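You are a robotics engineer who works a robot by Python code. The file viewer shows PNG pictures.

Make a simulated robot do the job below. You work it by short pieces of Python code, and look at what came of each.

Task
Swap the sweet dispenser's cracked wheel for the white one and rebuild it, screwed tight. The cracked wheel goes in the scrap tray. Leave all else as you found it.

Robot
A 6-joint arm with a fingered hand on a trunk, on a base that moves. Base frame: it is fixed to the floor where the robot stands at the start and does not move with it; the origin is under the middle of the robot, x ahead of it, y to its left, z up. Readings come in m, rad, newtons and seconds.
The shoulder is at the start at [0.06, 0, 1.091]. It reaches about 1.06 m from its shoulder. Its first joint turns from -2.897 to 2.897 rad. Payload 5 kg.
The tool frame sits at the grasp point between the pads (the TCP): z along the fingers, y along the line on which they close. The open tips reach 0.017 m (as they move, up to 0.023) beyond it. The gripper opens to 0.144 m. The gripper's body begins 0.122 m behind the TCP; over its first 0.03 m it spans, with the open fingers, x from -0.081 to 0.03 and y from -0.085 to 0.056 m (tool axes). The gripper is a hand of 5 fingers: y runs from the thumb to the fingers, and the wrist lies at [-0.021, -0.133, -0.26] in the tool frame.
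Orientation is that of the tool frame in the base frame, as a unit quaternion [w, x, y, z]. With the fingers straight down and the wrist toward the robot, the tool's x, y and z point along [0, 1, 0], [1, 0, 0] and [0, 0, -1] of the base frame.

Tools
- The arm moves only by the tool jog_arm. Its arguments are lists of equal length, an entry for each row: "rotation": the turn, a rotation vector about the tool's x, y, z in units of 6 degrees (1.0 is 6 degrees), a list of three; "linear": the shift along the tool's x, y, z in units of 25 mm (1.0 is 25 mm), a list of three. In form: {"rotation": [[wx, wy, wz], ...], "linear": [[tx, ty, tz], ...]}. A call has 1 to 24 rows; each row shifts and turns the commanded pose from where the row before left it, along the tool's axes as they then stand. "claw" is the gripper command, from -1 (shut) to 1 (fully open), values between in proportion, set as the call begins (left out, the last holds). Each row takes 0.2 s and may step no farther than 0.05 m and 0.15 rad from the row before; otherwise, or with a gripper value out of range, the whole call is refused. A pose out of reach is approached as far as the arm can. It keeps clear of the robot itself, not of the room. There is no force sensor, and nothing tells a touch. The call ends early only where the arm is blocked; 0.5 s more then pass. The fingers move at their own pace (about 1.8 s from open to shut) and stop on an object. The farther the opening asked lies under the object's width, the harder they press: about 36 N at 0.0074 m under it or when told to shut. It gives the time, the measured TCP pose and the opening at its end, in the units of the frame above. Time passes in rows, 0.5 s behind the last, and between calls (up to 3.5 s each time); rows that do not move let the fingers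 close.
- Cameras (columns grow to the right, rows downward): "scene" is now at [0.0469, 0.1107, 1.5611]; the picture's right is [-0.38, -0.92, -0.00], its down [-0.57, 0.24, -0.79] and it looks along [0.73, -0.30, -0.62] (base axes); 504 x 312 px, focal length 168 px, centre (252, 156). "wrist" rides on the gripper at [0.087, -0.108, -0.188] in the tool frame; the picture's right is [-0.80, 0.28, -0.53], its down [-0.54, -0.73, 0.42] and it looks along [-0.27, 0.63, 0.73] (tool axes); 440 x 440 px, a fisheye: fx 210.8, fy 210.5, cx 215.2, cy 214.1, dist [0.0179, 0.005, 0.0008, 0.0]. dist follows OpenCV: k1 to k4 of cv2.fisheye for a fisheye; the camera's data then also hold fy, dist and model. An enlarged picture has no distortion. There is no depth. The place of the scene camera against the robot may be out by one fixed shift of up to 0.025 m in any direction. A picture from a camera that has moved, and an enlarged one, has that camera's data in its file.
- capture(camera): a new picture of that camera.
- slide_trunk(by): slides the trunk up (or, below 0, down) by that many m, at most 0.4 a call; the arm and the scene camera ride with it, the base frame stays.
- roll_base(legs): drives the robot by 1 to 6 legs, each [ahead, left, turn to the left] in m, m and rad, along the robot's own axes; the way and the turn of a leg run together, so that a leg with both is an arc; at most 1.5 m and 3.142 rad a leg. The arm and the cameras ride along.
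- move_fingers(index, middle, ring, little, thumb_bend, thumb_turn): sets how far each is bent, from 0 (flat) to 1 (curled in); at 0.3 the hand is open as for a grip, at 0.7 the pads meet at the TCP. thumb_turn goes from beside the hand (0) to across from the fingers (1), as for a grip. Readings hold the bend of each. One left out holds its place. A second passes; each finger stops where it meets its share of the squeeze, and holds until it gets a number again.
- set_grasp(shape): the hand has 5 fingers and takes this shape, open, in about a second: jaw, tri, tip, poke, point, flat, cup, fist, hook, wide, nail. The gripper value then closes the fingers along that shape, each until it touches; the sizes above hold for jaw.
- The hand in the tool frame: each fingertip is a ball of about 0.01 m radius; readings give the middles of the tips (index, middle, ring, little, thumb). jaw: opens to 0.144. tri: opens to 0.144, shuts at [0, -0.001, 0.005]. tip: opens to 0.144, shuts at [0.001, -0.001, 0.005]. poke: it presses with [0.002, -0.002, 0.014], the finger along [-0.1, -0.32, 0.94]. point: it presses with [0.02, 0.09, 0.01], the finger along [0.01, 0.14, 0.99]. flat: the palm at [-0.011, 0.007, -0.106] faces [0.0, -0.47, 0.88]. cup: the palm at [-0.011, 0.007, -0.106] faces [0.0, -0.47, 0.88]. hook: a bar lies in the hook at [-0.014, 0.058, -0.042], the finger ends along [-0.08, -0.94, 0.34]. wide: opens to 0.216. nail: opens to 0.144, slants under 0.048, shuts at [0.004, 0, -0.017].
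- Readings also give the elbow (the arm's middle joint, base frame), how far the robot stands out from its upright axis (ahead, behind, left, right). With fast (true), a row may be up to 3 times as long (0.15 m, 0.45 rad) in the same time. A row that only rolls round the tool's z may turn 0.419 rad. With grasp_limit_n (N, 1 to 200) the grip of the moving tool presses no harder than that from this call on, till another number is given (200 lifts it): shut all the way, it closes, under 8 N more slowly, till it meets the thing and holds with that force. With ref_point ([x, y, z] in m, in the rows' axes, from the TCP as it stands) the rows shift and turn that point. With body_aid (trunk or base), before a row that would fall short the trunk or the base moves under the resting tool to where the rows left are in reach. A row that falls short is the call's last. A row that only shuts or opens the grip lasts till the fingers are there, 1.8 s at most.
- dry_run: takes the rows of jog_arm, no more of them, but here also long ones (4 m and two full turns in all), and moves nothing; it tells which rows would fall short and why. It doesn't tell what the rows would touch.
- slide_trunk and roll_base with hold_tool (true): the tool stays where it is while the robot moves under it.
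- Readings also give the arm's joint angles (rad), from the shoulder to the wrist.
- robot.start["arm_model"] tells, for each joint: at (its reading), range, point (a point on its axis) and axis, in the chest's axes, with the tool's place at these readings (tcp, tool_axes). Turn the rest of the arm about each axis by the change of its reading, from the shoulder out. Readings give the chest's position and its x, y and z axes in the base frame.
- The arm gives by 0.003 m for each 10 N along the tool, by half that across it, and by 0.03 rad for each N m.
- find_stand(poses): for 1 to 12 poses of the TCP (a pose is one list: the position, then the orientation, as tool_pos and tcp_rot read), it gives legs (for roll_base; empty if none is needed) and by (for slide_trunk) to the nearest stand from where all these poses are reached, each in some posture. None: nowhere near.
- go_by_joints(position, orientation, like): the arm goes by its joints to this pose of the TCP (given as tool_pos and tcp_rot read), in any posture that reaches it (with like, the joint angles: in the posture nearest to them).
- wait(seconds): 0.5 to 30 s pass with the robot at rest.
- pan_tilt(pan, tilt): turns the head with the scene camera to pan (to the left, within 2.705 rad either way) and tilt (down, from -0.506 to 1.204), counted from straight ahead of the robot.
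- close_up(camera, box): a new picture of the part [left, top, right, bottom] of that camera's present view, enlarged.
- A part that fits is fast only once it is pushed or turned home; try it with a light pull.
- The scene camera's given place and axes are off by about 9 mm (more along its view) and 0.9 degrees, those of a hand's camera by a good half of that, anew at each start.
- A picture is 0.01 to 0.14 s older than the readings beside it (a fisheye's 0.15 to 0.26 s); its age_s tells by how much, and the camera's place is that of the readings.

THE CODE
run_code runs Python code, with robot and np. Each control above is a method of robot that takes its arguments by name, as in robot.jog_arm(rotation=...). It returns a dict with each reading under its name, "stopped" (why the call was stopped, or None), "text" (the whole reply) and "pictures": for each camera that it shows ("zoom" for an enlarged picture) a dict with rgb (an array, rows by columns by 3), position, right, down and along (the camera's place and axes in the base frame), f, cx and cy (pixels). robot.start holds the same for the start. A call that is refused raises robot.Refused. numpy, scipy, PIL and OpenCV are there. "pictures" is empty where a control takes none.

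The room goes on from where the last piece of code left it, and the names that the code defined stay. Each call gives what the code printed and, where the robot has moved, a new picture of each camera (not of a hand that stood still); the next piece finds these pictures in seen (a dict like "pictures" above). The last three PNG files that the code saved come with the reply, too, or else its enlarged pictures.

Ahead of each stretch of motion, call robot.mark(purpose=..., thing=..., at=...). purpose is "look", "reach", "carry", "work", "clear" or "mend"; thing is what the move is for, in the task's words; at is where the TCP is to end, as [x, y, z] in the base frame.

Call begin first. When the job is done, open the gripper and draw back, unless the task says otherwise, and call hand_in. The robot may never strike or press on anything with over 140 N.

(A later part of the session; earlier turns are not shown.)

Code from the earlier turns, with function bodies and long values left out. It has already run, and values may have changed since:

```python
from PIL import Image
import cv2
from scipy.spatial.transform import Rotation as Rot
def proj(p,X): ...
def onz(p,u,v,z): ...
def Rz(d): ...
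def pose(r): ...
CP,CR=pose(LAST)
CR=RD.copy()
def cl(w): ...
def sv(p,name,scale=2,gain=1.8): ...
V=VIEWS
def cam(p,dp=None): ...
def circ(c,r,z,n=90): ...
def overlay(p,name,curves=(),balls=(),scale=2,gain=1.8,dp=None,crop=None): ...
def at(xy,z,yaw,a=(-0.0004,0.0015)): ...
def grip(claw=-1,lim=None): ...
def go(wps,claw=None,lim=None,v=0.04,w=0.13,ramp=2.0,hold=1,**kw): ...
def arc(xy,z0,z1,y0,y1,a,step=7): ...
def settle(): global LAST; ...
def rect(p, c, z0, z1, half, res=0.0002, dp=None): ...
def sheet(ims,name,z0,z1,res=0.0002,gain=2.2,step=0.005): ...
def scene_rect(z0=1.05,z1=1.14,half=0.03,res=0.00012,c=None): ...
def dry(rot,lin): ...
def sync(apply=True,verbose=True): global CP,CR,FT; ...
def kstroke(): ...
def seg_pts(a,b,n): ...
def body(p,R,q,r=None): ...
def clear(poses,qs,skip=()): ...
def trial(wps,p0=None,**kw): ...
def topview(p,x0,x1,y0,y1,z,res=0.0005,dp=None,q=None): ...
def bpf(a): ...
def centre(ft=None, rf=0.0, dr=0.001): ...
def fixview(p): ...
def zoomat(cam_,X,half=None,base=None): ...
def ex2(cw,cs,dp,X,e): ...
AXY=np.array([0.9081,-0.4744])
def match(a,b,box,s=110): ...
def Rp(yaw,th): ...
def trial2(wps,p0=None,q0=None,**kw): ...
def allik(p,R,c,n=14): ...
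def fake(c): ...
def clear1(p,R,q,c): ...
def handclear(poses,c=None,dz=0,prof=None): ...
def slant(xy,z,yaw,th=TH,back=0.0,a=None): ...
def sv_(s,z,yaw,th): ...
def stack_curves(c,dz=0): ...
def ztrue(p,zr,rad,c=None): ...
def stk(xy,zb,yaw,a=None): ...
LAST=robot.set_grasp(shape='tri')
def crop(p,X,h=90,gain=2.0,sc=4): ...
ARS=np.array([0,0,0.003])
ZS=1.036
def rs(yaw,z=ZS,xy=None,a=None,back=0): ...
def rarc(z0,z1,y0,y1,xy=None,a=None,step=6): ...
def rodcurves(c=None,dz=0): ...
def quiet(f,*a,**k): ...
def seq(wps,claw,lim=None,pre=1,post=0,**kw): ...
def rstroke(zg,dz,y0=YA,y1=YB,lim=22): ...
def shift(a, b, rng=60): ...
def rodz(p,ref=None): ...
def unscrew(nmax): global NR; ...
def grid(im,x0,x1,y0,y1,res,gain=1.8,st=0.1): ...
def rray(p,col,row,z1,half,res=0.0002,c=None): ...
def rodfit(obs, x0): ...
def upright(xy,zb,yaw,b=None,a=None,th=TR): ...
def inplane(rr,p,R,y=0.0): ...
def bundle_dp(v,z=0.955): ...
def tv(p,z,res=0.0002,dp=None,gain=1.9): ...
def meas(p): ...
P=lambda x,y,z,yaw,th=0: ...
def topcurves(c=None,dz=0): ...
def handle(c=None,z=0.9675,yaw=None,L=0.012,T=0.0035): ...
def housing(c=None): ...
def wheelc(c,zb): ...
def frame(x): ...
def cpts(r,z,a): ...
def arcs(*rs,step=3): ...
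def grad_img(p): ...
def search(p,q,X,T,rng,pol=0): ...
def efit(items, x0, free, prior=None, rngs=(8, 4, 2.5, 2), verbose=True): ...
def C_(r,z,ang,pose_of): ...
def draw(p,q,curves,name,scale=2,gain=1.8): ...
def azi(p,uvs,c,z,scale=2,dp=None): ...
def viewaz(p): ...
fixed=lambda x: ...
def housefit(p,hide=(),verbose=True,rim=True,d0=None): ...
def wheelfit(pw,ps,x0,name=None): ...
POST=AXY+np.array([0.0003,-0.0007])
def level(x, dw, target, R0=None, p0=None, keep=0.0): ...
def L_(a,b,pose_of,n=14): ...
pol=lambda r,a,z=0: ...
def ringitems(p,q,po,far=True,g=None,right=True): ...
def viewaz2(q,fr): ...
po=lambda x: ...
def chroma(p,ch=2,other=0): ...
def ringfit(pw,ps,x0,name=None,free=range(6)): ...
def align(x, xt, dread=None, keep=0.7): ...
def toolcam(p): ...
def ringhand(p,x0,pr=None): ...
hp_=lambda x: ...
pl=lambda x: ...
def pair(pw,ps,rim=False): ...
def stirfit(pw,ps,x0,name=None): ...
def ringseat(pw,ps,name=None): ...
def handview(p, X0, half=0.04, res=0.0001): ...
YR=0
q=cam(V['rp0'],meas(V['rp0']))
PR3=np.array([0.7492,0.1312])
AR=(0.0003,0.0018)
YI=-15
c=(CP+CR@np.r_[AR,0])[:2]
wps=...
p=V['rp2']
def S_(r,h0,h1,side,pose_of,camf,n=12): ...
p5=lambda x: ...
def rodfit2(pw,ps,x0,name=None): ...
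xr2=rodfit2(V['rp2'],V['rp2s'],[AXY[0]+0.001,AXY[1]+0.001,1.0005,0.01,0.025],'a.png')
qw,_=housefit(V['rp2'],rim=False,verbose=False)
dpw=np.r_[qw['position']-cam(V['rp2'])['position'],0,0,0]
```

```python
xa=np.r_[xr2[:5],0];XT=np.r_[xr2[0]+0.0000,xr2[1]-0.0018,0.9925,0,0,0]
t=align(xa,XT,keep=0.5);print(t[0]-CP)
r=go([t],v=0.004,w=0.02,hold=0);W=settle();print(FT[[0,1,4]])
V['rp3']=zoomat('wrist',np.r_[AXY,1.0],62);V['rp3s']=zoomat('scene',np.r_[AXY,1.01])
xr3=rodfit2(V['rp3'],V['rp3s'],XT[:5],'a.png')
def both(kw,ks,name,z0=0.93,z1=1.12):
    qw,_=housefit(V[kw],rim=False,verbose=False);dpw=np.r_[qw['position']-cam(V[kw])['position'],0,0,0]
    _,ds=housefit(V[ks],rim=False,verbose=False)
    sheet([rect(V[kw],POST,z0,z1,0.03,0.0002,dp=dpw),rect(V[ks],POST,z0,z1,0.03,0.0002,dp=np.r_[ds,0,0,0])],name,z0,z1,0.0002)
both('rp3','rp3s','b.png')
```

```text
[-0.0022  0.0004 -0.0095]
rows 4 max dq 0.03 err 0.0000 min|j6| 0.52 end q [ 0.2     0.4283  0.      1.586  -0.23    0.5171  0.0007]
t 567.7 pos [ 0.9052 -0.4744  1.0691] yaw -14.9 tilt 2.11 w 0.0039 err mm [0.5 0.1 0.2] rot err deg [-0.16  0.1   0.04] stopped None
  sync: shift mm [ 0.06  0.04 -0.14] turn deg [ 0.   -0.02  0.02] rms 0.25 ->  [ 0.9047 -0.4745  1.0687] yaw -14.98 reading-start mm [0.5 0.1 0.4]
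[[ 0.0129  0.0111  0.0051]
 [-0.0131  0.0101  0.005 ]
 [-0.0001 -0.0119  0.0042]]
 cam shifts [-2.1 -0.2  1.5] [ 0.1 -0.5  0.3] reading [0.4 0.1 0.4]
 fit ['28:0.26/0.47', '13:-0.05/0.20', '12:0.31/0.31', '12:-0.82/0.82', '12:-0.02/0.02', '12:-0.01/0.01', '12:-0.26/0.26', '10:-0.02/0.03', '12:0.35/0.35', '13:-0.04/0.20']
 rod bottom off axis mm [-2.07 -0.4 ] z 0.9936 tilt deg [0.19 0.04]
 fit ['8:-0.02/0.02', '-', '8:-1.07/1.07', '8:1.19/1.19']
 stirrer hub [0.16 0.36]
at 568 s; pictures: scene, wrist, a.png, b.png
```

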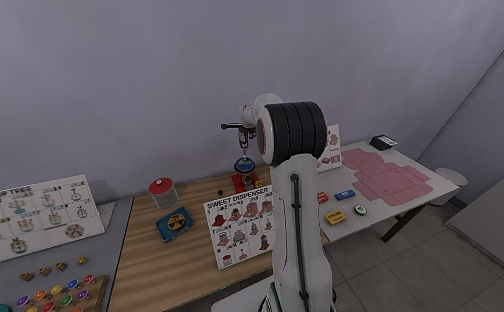

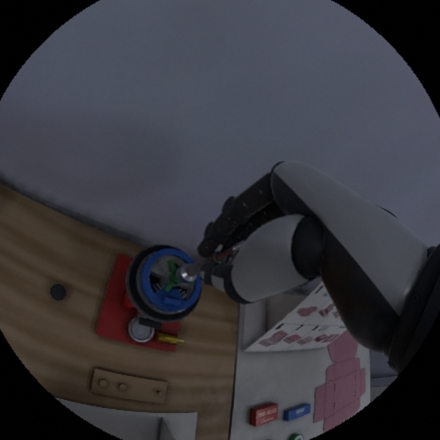

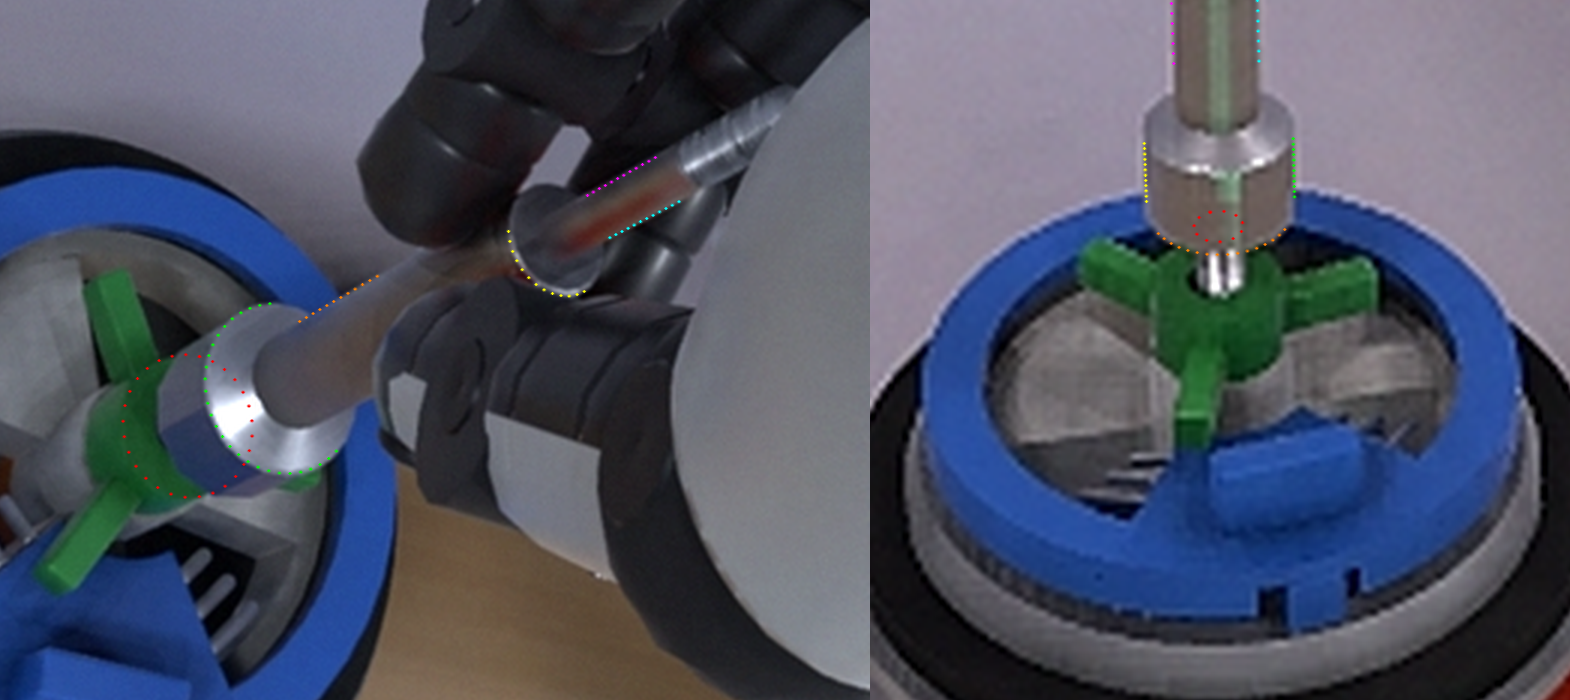

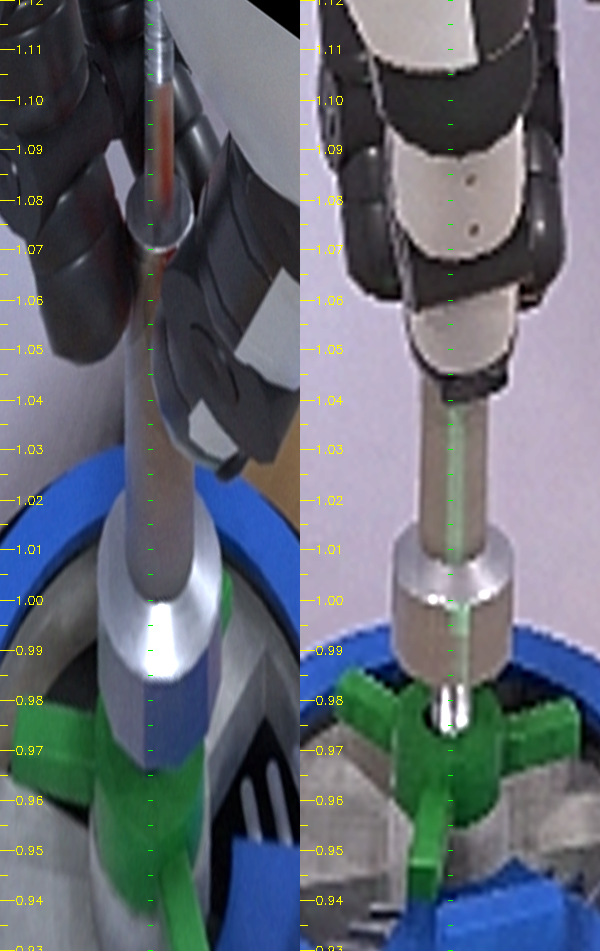

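```python
p1=CP+np.array([0.0018,-0.0001,-0.001])
r=go([(p1,CR,0.002),(p1+[0,0,-0.008],CR,0.0025)],hold=0);W=settle();print(FT[[0,1,4]])
V['rp4']=zoomat('wrist',np.r_[AXY,1.0],62);V['rp4s']=zoomat('scene',np.r_[AXY,1.01])
xr4=rodfit2(V['rp4'],V['rp4s'],[POST[0],POST[1],0.9846,0,0],'a.png');both('rp4','rp4s','b.png')
```

```text
rows 6 max dq 0.01 err 0.0000 min|j6| 0.50 end q [ 0.1995  0.4421  0.      1.5893 -0.2285  0.4967  0.0105]
t 569.7 pos [ 0.9062 -0.4743  1.0592] yaw -14.9 tilt 1.96 w 0.0033 err mm [-0.3  0.3 -0.5] rot err deg [-0.14  0.28  0.03] stopped None
  sync: shift mm [ 0.   -0.19  0.  ] turn deg [-0.01 -0.01 -0.  ] rms 0.24 ->  [ 0.9065 -0.4748  1.0597] yaw -14.98 reading-start mm [-0.3  0.5 -0.5]
[[ 0.0119  0.0109  0.005 ]
 [-0.0132  0.01    0.0049]
 [ 0.     -0.0122  0.0041]]
 cam shifts [-2.6 -1.   0.3] [ 0.1 -0.5  0.3] reading [-0.3  0.5 -0.4]
 fit ['28:0.23/0.24', '13:0.03/0.26', '12:0.79/0.79', '12:-0.45/0.45', '12:0.01/0.01', '8:-0.00/0.00', '12:-0.25/0.25', '11:0.76/0.76', '12:0.26/0.26', '16:-0.00/0.00']
 rod bottom off axis mm [-1.28 -0.37] z 0.9843 tilt deg [ 0.52 -0.13]
 fit ['8:0.00/0.00', '8:0.28/0.28', '7:-0.19/0.19', '8:0.06/0.81']
 stirrer hub [ 1.43 -1.44]
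at 570 s; pictures: scene, wrist, a.png, b.png
```

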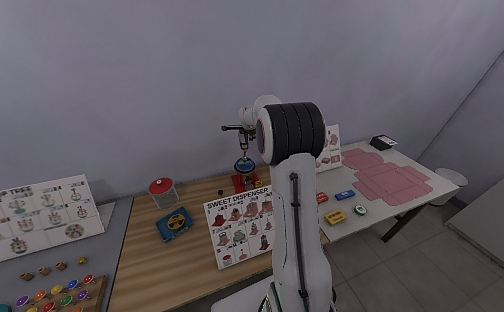

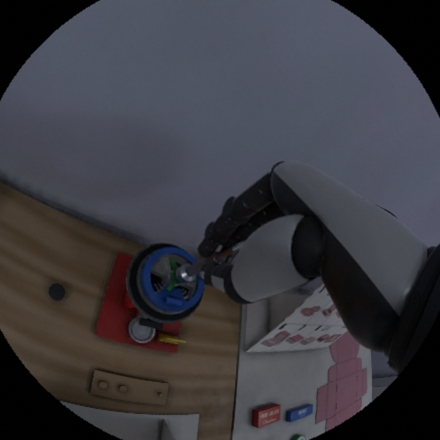

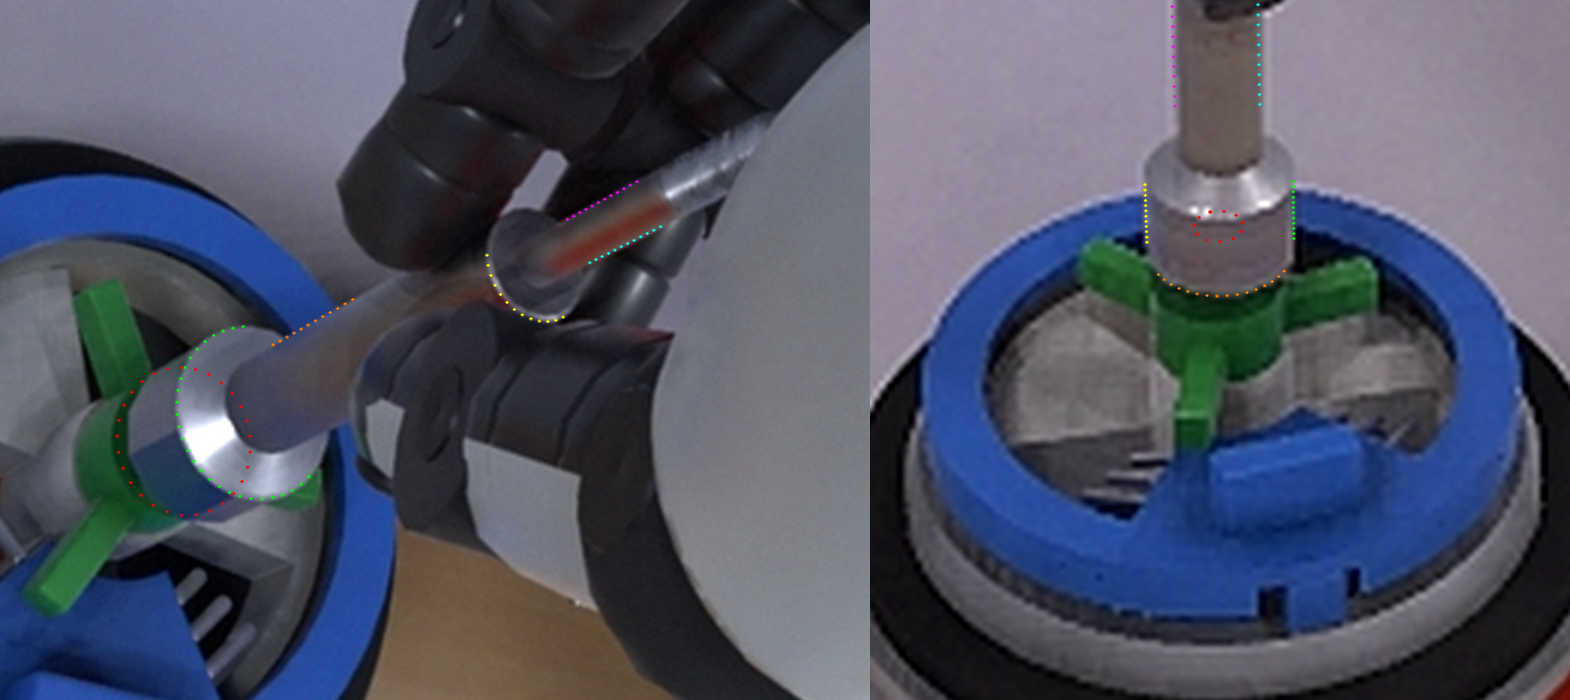

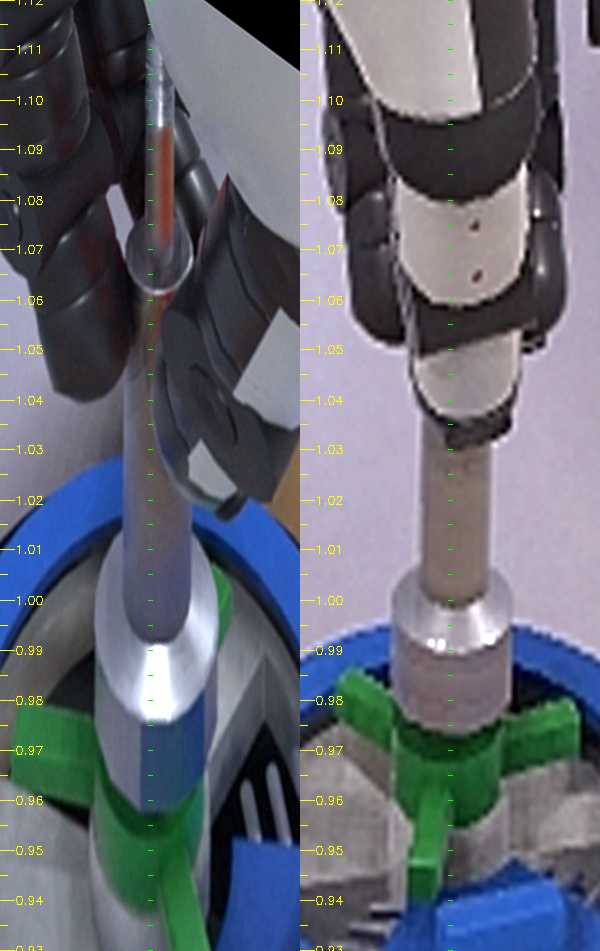

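```python
print(rodz(V['rp4s']))
def spin(p,R,c0,c1,dyaw,dz,step=7):
    n=int(np.ceil(abs(dyaw)/step));out=[]
    for i in range(1,n+1):
        f=i/n;D=Rz(dyaw*f);c=np.r_[c0+(c1-c0)*f,0]
        out.append((c+D@(p-np.r_[c0,0])+[0,0,dz*f],D@R))
    return out
c0=(CP+CR@np.array([0.0003,0.003,0.005]))[:2];print(c0)
robot.mark(purpose='work',thing='centre rod',at=[AXY[0],AXY[1],1.055])
p1=CP+[0,0,-0.0035]
r=go([(p1,CR,0.002)]+spin(p1,CR,c0,c0,-60,-0.0005),w=0.1,hold=0);W=settle();print(FT[[0,1,4]],centre())
V['rp5']=zoomat('wrist',np.r_[AXY,1.0],62)
Image.fromarray(np.hstack([np.clip(handview(V[k],[0,0,-0.045],0.055,0.00014)*2.2,0,255).astype(np.uint8) for k in('rp4','rp5')])).save('a.png')
```

```text
('rod up 6.33 side 0.56 (0.63); base up -2.62 side -1.46 (0.49)', np.float32(8.948348))
[ 0.9097 -0.4753]
rows 14 max dq 0.22 err 0.0000 min|j6| 0.49 end q [-0.0061  0.6682  0.      1.2469 -1.1172  1.3564  1.2144]
t 573.4 pos [ 0.9077 -0.4706  1.0591] yaw -74.9 tilt 2.19 w 0.0025 err mm [-0.9  1.7  3.4] rot err deg [ 0.02 -0.32  0.05] stopped None
  sync: shift mm [-0.06 -0.16  0.65] turn deg [ 0.04  0.03 -0.03] rms 0.26 ->  [ 0.9086 -0.4725  1.0564] yaw -75.00 reading-start mm [-0.9  1.9  2.7]
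[[ 0.0121  0.01    0.0049]
 [-0.0131  0.008   0.0052]
 [-0.0008 -0.013   0.0042]] [0.     0.0023 0.0143]
at 574 s; pictures: scene, wrist, a.png
```

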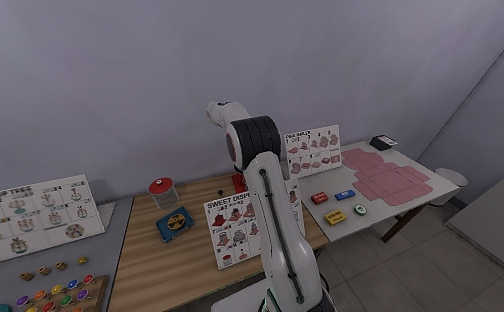

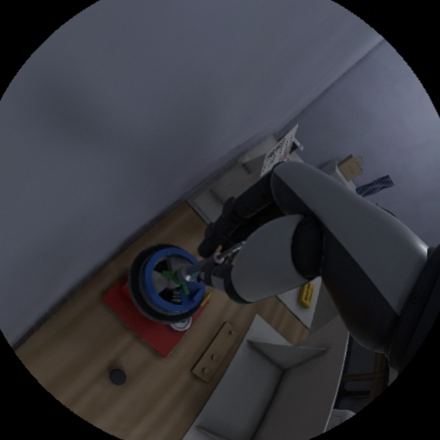

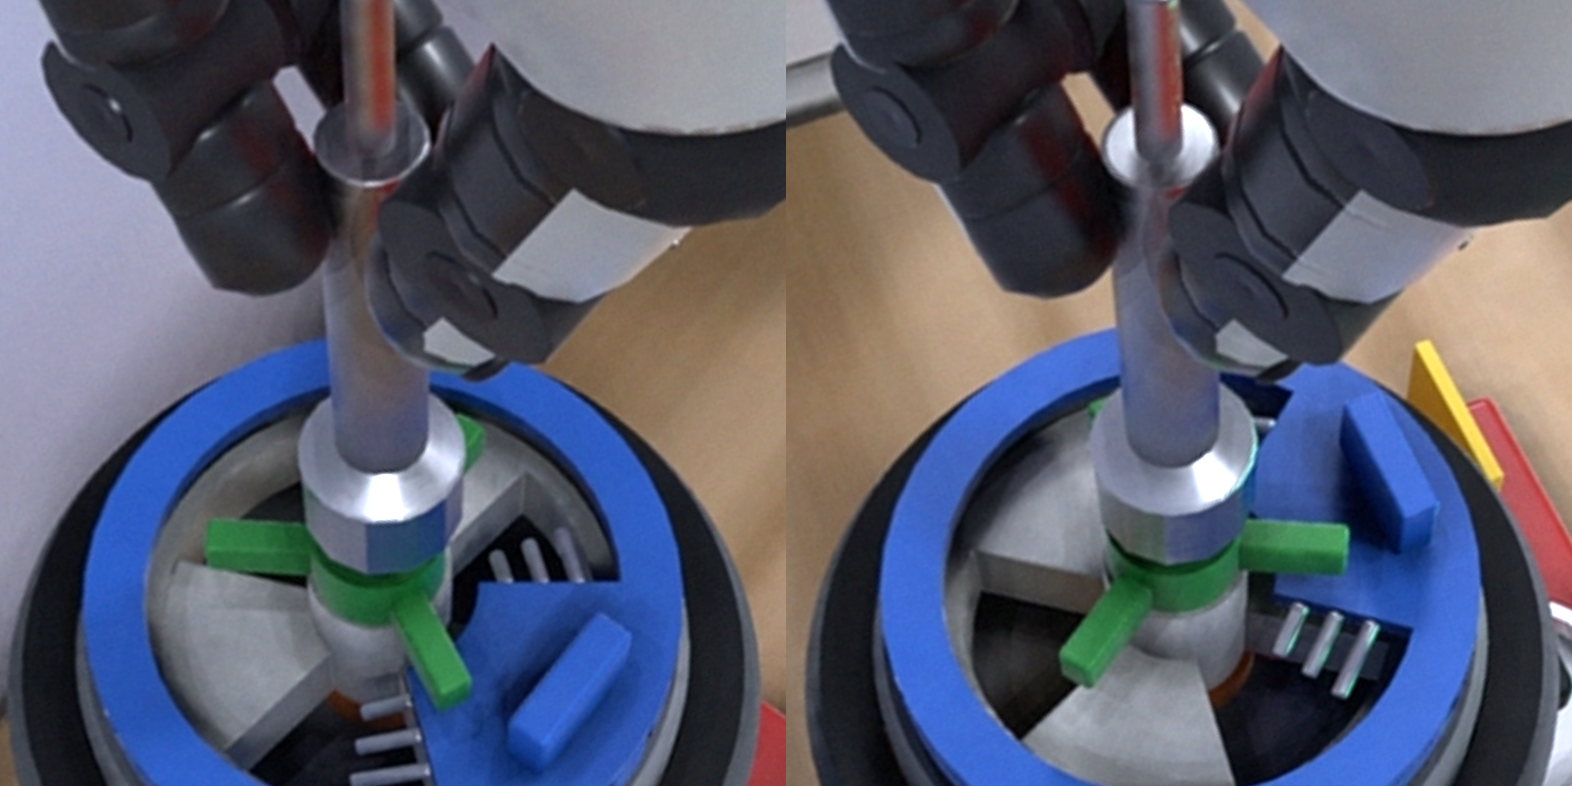

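```python
AV=(0.0,0.001);CRD=AXY+np.array([0.0002,-0.0002])
r=seq(arc(CRD,1.057,1.057,-75,45,AV),cl(0.026),pre=1,w=0.14)
W=settle()
V['rp6']=zoomat('wrist',np.r_[AXY,1.0],62);V['rp6s'],_=scene_rect(0.94,1.12,0.04,0.0002)
def rodh(p,ref=None):
    ref=V['rod_s2'] if ref is None else ref;res=0.0001
    x,y,m=shift(rect(ref,AXY,0.978,1.002,0.013,res),rect(p,AXY,0.972,1.022,0.018,res))
    x2,y2,m2=shift(rect(ref,AXY,0.875,0.898,0.04,res),rect(p,AXY,0.872,0.901,0.043,res))
    return 'rod up %.2f side %.2f (%.2f); base up %.2f side %.2f (%.2f)'%((200-y)*0.1,(x-50)*0.1,m,(30-y2)*0.1,(x2-30)*0.1,m2),(200-y)*0.1-(30-y2)*0.1
print(rodh(V['rp6s']),rodh(V['rod_n22']))
sheet([rect(V[k],AXY,0.94,1.12,0.04) for k in('rod_n22','rp6s')],'b.png',0.94,1.12,0.0002);sv(V['rp6'],'a.png',2)
```

```text
t 578.8 w 0.0240 err mm [ 0.3 -0.6  0.4] tips [ 13.1  23.  -12.   24.    0.1 -24.2] None
('rod up 4.83 side 0.46 (0.85); base up 0.13 side -0.01 (0.99)', np.float32(4.7010365)) ('rod up 4.95 side 0.27 (0.80); base up -0.09 side 0.07 (0.99)', np.float32(5.0342593))
at 579 s; pictures: scene, wrist, b.png, a.png
```

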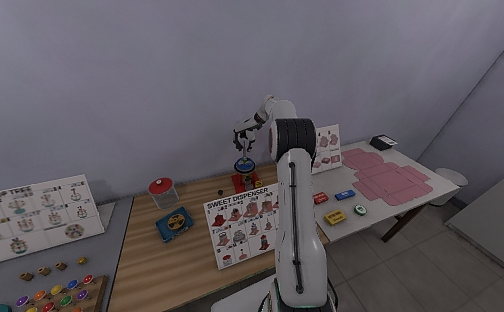

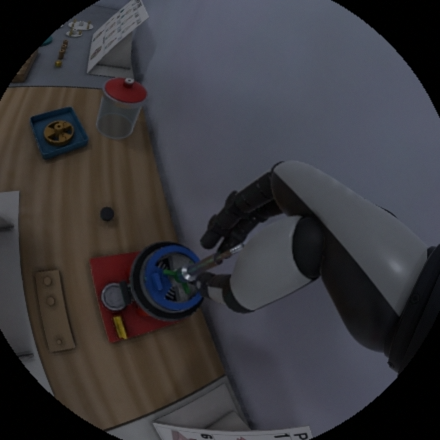

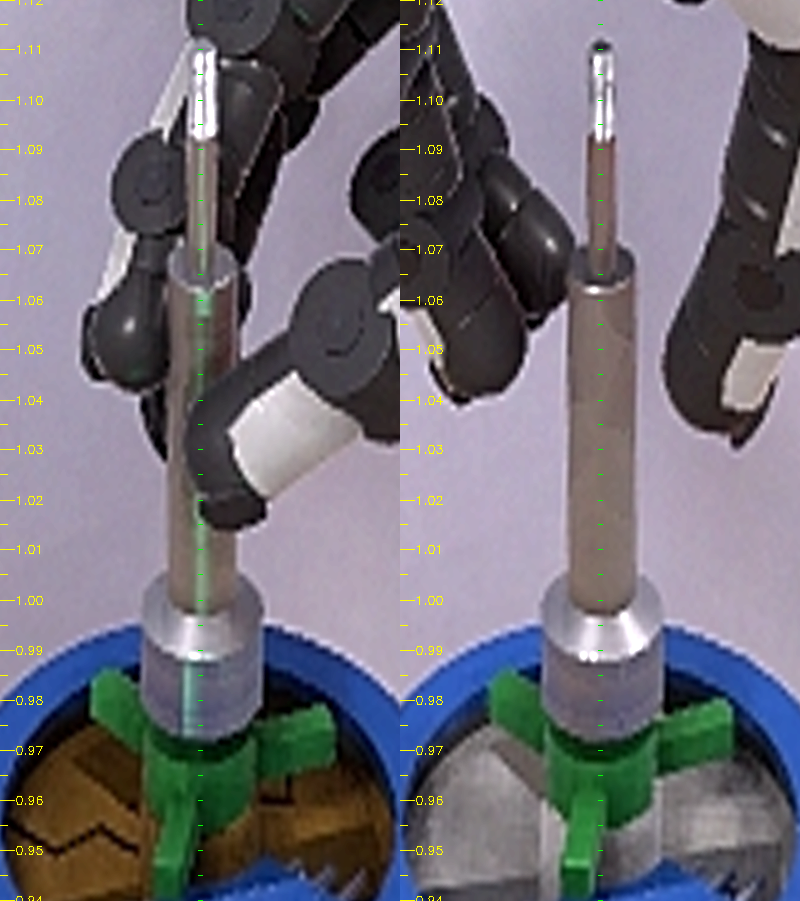

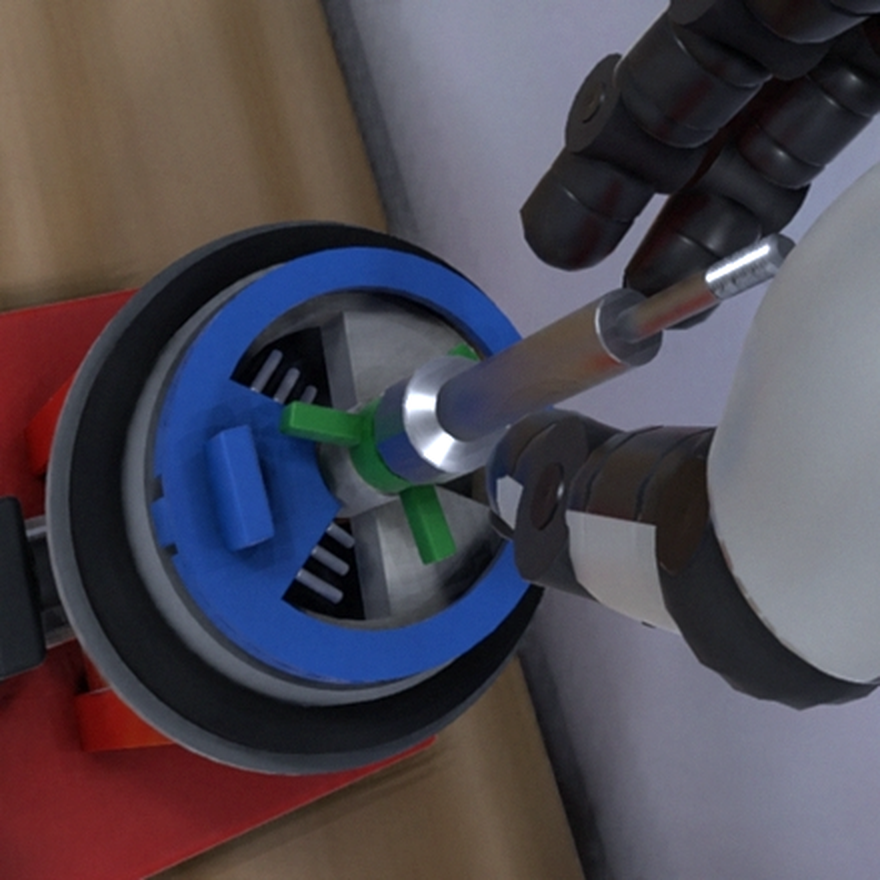

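```python
HR_=4.75
def vstroke():
    global HR_
    z=1.0522+HR_/1000
    seq(arc(CRD,z,z-0.0006,45,-75,AV),-1,12,pre=3,w=0.14)
    d=FT[[0,1,4],:2].copy()
    seq(arc(CRD,z-0.0006,z-0.0004,-75,45,AV),cl(0.026),pre=1,w=0.14)
    p,_=scene_rect(0.94,1.12,0.04,0.0002);m,h=rodh(p);print(m,'net %.2f step %.2f'%(h,HR_-h));st=HR_-h;HR_=h;V['rod_last']=p
    return st,d
for i in range(3):
    st,d=vstroke()
    if st<0.15 or abs(d[2,0])>0.003: print('check');break
sheet([rect(V[k],AXY,0.94,1.12,0.04) for k in('rp6s','rod_last')],'b.png',0.94,1.12,0.0002)
```

```text
t 584.5 w 0.0022 err mm [ 0.1  2.9 -0.8] tips [ 13.2   9.  -12.9   9.2  -2.1 -13.1] None
   t 589.0 w 0.0267 err mm [-0.6  1.  -0.4] tips [ 13.1  22.9 -12.   24.   -0.1 -24.2] None
rod up 4.57 side 0.31 (0.85); base up 0.11 side -0.01 (0.99) net 4.46 step 0.29
   t 594.1 w 0.0028 err mm [0.2 2.1 0.7] tips [ 12.    9.  -13.    9.1  -1.  -13.9] None
   t 598.8 w 0.0281 err mm [ 0.5 -0.9 -0.7] tips [ 11.9  23.  -13.1  23.    0.  -25. ] None
rod up 4.03 side 0.34 (0.84); base up 0.12 side -0.02 (0.99) net 3.91 step 0.55
   t 604.0 w 0.0021 err mm [-1.9  1.5 -1.3] tips [ 13.   10.1 -13.1   8.    0.2 -13.2] None
   t 608.8 w 0.0266 err mm [-0.5 -3.4  0.1] tips [ 13.1  23.2 -12.1  22.9  -0.3 -24.9] None
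rod up 3.74 side 0.15 (0.86); base up 0.20 side -0.14 (0.99) net 3.55 step 0.36
at 609 s; pictures: scene, wrist, b.png
```

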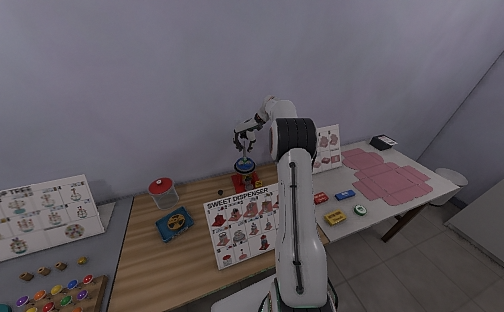

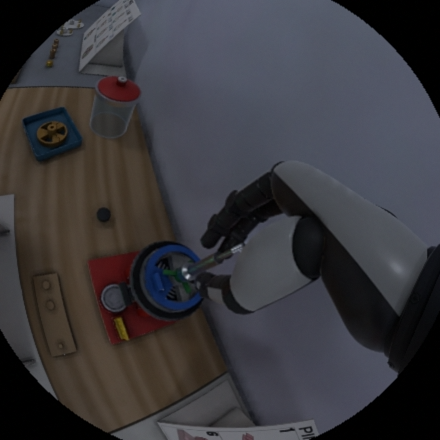

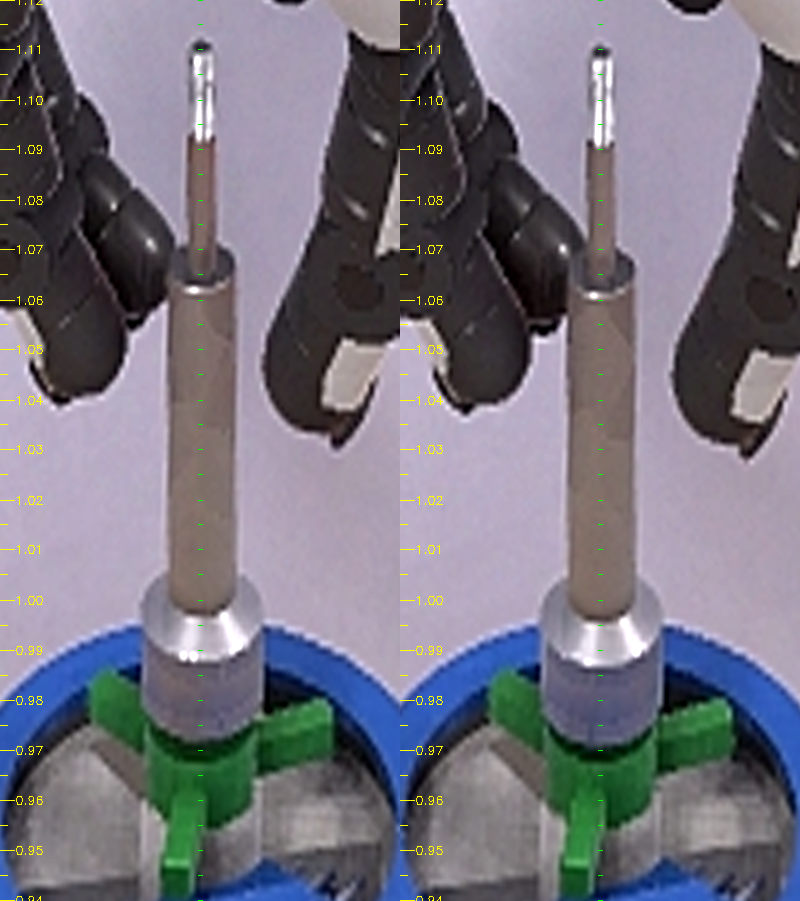

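```python
for i in range(9):
    if HR_<0.62: break
    st,d=vstroke()
    if st<0.12 or abs(d[2,0])>0.0035: print('check');break
sheet([rect(V[k],AXY,0.94,1.12,0.04) for k in('rod_s2','rod_last')],'b.png',0.94,1.12,0.0002)
```

```text
t 614.0 w 0.0029 err mm [-1.2  2.  -0.9] tips [ 12.3   8.8 -13.1   8.   -1.1 -14. ] None
   t 618.7 w 0.0266 err mm [ 0.1  0.  -0.2] tips [ 13.2  23.2 -13.1  23.   -0.  -24. ] None
rod up 3.41 side 0.26 (0.86); base up 0.11 side -0.09 (0.99) net 3.29 step 0.26
   t 623.9 w 0.0033 err mm [ 0.1  2.3 -0.7] tips [ 13.1   9.  -12.1   8.   -0.1 -14.1] None
   t 628.9 w 0.0269 err mm [-0.5 -1.   1.2] tips [ 13.   23.  -11.9  22.9  -0.1 -24.9] None
rod up 2.95 side 0.28 (0.81); base up 0.17 side 0.00 (0.99) net 2.78 step 0.52
   t 634.3 w 0.0050 err mm [-0.5  1.6 -0.2] tips [ 11.9   9.8 -12.1   9.2  -1.2 -13.7] None
   t 639.0 w 0.0257 err mm [-0.8 -1.2  0.6] tips [ 13.2  22.9 -12.   22.9  -0.1 -24.8] None
rod up 2.47 side 0.28 (0.84); base up 0.14 side -0.09 (0.99) net 2.33 step 0.45
   t 644.2 w 0.0004 err mm [-0.3  1.   0.9] tips [ 12.9   7.9 -13.1   8.   -2.1 -13.9] None
   t 648.8 w 0.0273 err mm [ 0.5 -0.9  0.1] tips [ 13.3  23.  -13.1  23.   -0.  -24. ] None
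rod up 2.28 side 0.38 (0.87); base up 0.16 side -0.02 (0.99) net 2.12 step 0.21
   t 653.8 w 0.0032 err mm [-0.9  2.2 -0.5] tips [ 11.9  10.8 -13.1   8.   -0.9 -12.6] None
   t 658.8 w 0.0264 err mm [-0.3  0.3  0.5] tips [ 12.   22.9 -12.   22.9   0.1 -24.1] None
rod up 1.91 side 0.16 (0.86); base up 0.15 side -0.10 (0.99) net 1.77 step 0.36
   t 663.6 w 0.0017 err mm [-0.6  0.1 -1.7] tips [ 13.2   8.  -13.1   8.   -0.1 -14.1] None
   t 668.6 w 0.0249 err mm [ 0.7 -0.8  0.3] tips [ 13.3  23.  -13.1  23.   -0.1 -24.8] None
rod up 1.43 side 0.28 (0.82); base up 0.25 side -0.10 (0.99) net 1.18 step 0.59
   t 673.5 w 0.0000 err mm [ 1.3  0.3 -0.5] tips [ 12.9   7.9 -13.    7.9  -2.1 -14. ] None
   t 678.0 w 0.0254 err mm [ 0.1 -1.1  1.2] tips [ 11.9  23.  -12.1  23.   -0.1 -24.8] None
rod up 1.10 side 0.29 (0.87); base up 0.17 side -0.00 (0.99) net 0.94 step 0.24
   t 683.3 w 0.0032 err mm [-0.3  1.  -1.5] tips [ 11.9  10.7 -13.1   8.   -0.9 -12.9] None
   t 688.2 w 0.0266 err mm [-0.9  0.5  0.2] tips [ 12.   22.9 -13.1  23.   -0.1 -24.9] None
rod up 0.84 side 0.31 (0.88); base up 0.19 side 0.01 (0.99) net 0.66 step 0.28
   t 693.4 w 0.0037 err mm [-0.5  1.9 -1.4] tips [ 11.9   9.8 -13.   10.1  -0.1 -13.3] None
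   t 698.1 w 0.0264 err mm [ 1.  -0.2 -0. ] tips [ 12.   22.9 -11.9  22.8  -0.1 -24.8] None
rod up 0.36 side 0.21 (0.85); base up 0.20 side -0.10 (0.99) net 0.16 step 0.50
at 698 s; pictures: scene, wrist, b.png
```

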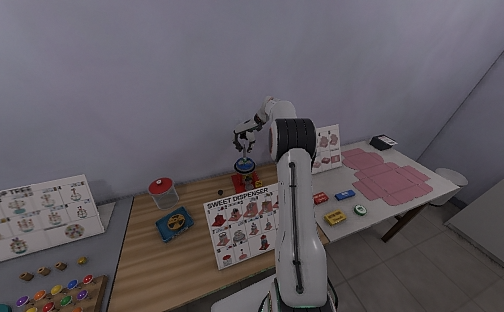

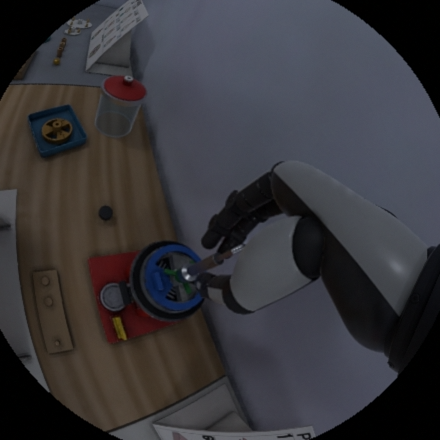

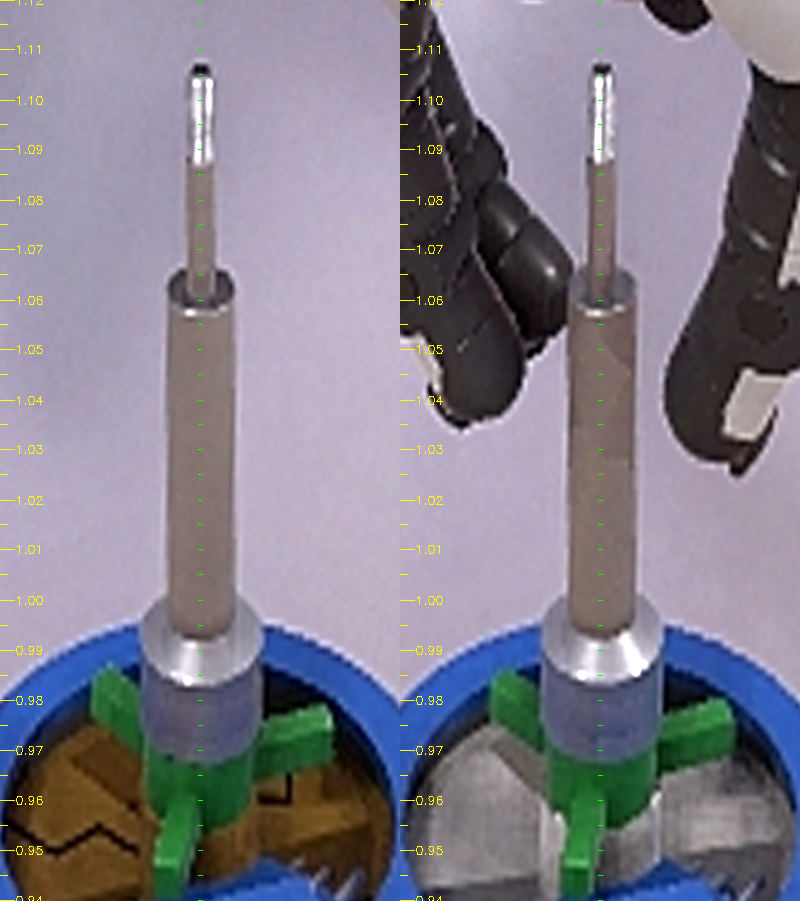

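```python
V['rod_c9']=zoomat('wrist',np.r_[AXY,0.975],36)
wps=[slant(CRD,1.048,28,10,a=ARS),slant(CRD,1.044,16,26,a=ARS),slant(CRD,1.04,11,42,a=ARS),rs(10,ZS,CRD)]
print(trial(wps))
def facets(p,name=None,z0=0.974,z1=0.996):
    # the collar's side unrolled over azimuth
    q,_=housefit(p,rim=False,verbose=False) if 'noh' not in p else (cam(p,meas(p)),0);az=viewaz(p)
    A,Z=np.meshgrid(np.radians(np.arange(az-75,az+75,0.25)),np.arange(z1,z0,-0.0001))
    X=np.stack([POST[0]+0.0118*np.cos(A.ravel()),POST[1]+0.0118*np.sin(A.ravel()),Z.ravel()],1);uv=proj(q,X).astype(np.float32)-.5
    im=np.clip(cv2.remap(np.asarray(p['rgb']),uv[:,0].reshape(A.shape),uv[:,1].reshape(A.shape),cv2.INTER_CUBIC)*2.3,0,255).astype(np.uint8).copy()
    for a in np.arange(np.ceil((az-75)/10)*10,az+75,10):
        x=int((a-az+75)/0.25);cv2.line(im,(x,0),(x,10),(255,255,0),1);cv2.putText(im,'%d'%a,(x-12,22),0,0.38,(255,255,0),1)
    return im
Image.fromarray(np.vstack([facets(V[k]) for k in('rod_c2','rod_c9')])).resize((1200,880)).save('a.png')
```

```text
('rows 12 dq 0.10 err 0.0000 j6 1.23', {'card': 0.145, 'wall': 0.023, 'disp': 0.069, 'stack': 0.419, 'rod': 0.096, 'rodpark': 0.621, 'ring': 0.355}, array([ 0.55,  1.07,  0.  ,  0.91,  0.64,  1.65, -1.25]))
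at 698 s; pictures: a.png
```

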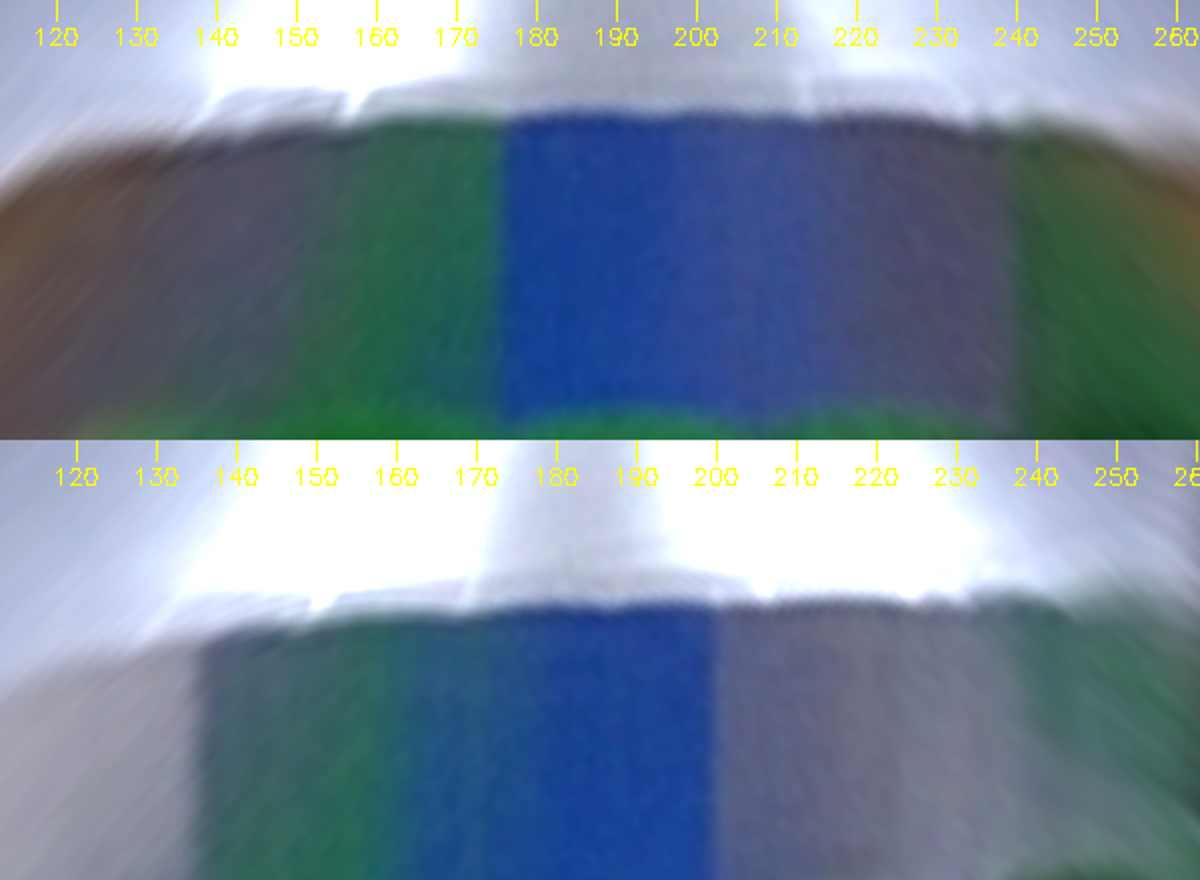

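```python
robot.mark(purpose='reach',thing='centre rod',at=list(rs(10,ZS,CRD)[0]))
r=seq(wps,cl(0.036),pre=1,w=0.13)
robot.mark(purpose='work',thing='centre rod',at=list(rs(-56,ZS,CRD)[0]))
r=grip(-1,32);W=settle();sync();print(FT[[0,1,4]])
def state():
    p,_=scene_rect(0.94,1.12,0.04,0.0002);V['rod_last']=p;Rm=pose(LAST)[1]
    print('    ',rodh(p)[0],'yaw lag %.2f'%np.degrees(Rot.from_matrix(Rm@CR.T).as_rotvec()[2]),'tips',np.round(FT[[0,1,4]].ravel()*1000,1))
state();yw=10
for y1 in (-23,-56):
    seq(rarc(ZS,ZS,yw,y1,CRD),None,pre=0,w=0.1);yw=y1;state()
    if FT[4,0]<-0.0025: break
V['rod_t1']=zoomat('wrist',np.r_[AXY,1.03],50);sv(V['rod_t1'],'a.png',2)
```

```text
t 701.7 w 0.0350 err mm [ 1.2 -1.7  0.5] tips [ 12.3  28.  -12.   27.9  -0.1 -30. ] None
t 703.2 pos [ 0.9099 -0.4787  1.038 ] yaw 10.2 tilt 54.87 w 0.0066 err mm [ 1.2 -1.6  0.4] rot err deg [-0.12 -0.11  0.21] stopped None
  sync: shift mm [-0.07 -0.01  0.  ] turn deg [-0.01  0.   -0.  ] rms 0.28 ->  [ 0.9086 -0.4771  1.0376] yaw 9.99 reading-start mm [ 1.3 -1.6  0.4]
  sync: shift mm [0.1  0.02 0.06] turn deg [-0.01 -0.    0.  ] rms 0.26 ->  [ 0.9087 -0.4771  1.0376] yaw 9.99 reading-start mm [-0.9 -0.5  0.1]
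[[ 0.0123  0.013   0.0049]
 [-0.0108  0.0132  0.0049]
 [-0.0002 -0.0141  0.0041]]
     rod up 0.57 side 0.11 (0.79); base up 0.30 side -0.07 (0.98) yaw lag 0.28 tips [ 12.3  13.    4.9 -10.8  13.2   4.9  -0.2 -14.1   4.1]
   t 705.6 w 0.0061 err mm [-1.2  0.7 -1. ] tips [ 11.1  12.  -14.   11.8  -0.6 -13.9] None
     rod up 0.32 side 0.27 (0.87); base up 0.36 side -0.08 (0.98) yaw lag -0.26 tips [ 11.1  12.    5.1 -14.   11.8   5.2  -0.6 -13.9   4.1]
   t 707.4 w 0.0059 err mm [-2.1 -0.1 -1.2] tips [ 12.2  12.9 -14.   12.2  -1.8 -13.9] None
     rod up 0.10 side 0.32 (0.87); base up 0.28 side 0.01 (0.98) yaw lag -0.26 tips [ 12.2  12.9   4.8 -14.   12.2   5.   -1.8 -13.9   3.9]
at 707 s; pictures: scene, wrist, a.png
```

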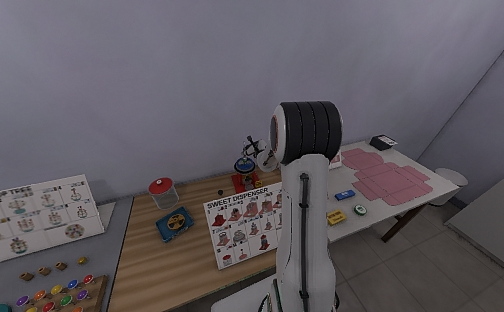

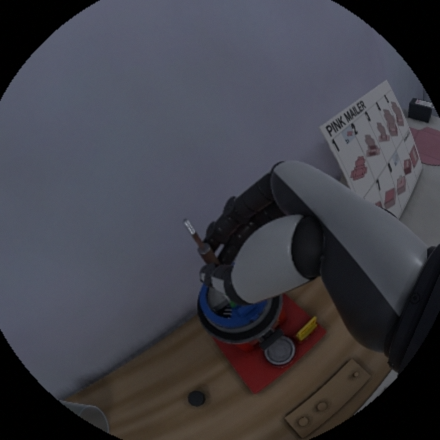

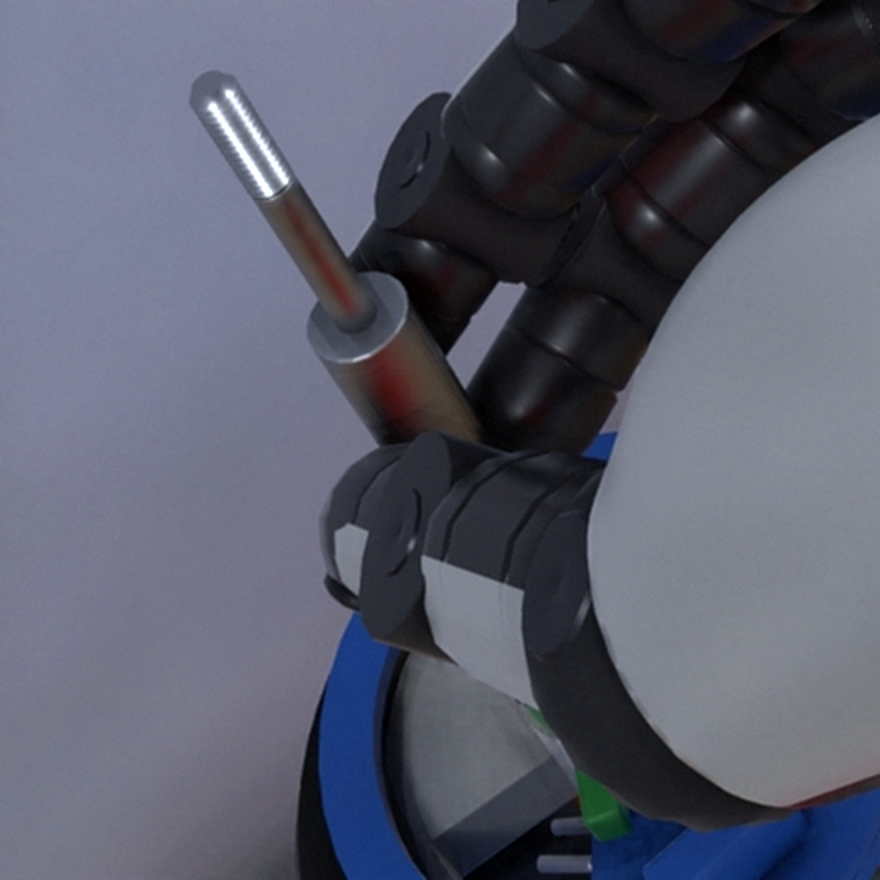

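```python
seq(rarc(ZS,ZS,-56,0,CRD),cl(0.03),w=0.14)
r=grip(-1,36);W=settle();sync();state()
def studtop():
    p=zoomat('wrist',np.r_[POST,1.085],32);V['tmp']=p
    out=[]
    for z,h in((1.1045,0.006),(1.062,0.010)):
        im=topview(p,POST[0]-h-0.002,POST[0]+h+0.002,POST[1]-h-0.002,POST[1]+h+0.002,z,res=(h+0.002)/150,dp=meas(p));out.append(cv2.resize(np.clip(im*2.2,0,255).astype(np.uint8),(300,300)))
    s=V['rod_last'];out.append(cv2.resize(np.clip(rect(s,POST,0.96,1.0,0.02,0.0001)*2.2,0,255).astype(np.uint8),(300,300)))
    return np.vstack(out)
T=[studtop()];yw=0
for y1 in (-14,-28,-42):
    seq(rarc(ZS,ZS,yw,y1,CRD),None,pre=0,w=0.07);yw=y1;W=settle();state();T.append(studtop())
    if FT[4,0]<-0.0035: break
Image.fromarray(np.hstack(T)).save('a.png')
```

```text
t 710.5 w 0.0319 err mm [ 0.3 -0.8 -0.5] tips [ 13.   25.1 -13.   25.1  -0.1 -26.9] None
t 712.0 pos [ 0.9082 -0.4762  1.0379] yaw -0.1 tilt 54.80 w 0.009 err mm [0.  0.8 0.3] rot err deg [-0.2   0.16 -0.1 ] stopped None
  sync: shift mm [-0.   -0.03  0.16] turn deg [-0.   -0.   -0.01] rms 0.26 ->  [ 0.9082 -0.477   1.0377] yaw -0.02 reading-start mm [0.  0.8 0.2]
  sync: shift mm [ 0.02 -0.13  0.12] turn deg [-0.   -0.01  0.01] rms 0.25 ->  [ 0.9082 -0.4772  1.0378] yaw -0.01 reading-start mm [0.  1.3 0.6]
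     rod up 0.29 side 0.22 (0.86); base up 0.31 side -0.16 (0.98) yaw lag -0.03 tips [ 12.   11.1   5.1 -15.   12.1   4.   -1.  -13.9   3.1]
   t 713.9 w 0.0068 err mm [-0.1  0.9 -0.7] tips [ 12.   11.  -14.9  13.   -0.9 -13.9] None
     rod up 0.25 side 0.30 (0.86); base up 0.44 side -0.17 (0.98) yaw lag 0.28 tips [ 12.   11.    6.  -14.9  13.    5.   -0.9 -13.9   3. ]
   t 715.7 w 0.0068 err mm [-1.3  0.4  1.2] tips [ 10.9  12.2 -14.7  13.   -2.2 -12.9] None
     rod up 0.28 side 0.27 (0.91); base up 0.48 side -0.06 (0.98) yaw lag 0.48 tips [ 10.9  12.2   6.  -14.7  13.    5.   -2.2 -12.9   2.8]
   t 717.7 w 0.0069 err mm [-1.9  1.5 -2.3] tips [ 15.3  11.1 -14.   13.9  -2.1 -12.9] None
     rod up 0.17 side 0.30 (0.88); base up 0.44 side -0.04 (0.98) yaw lag 0.26 tips [ 15.3  11.1   5.9 -14.   13.9   5.   -2.1 -12.9   2.9]
at 718 s; pictures: scene, wrist, a.png
```

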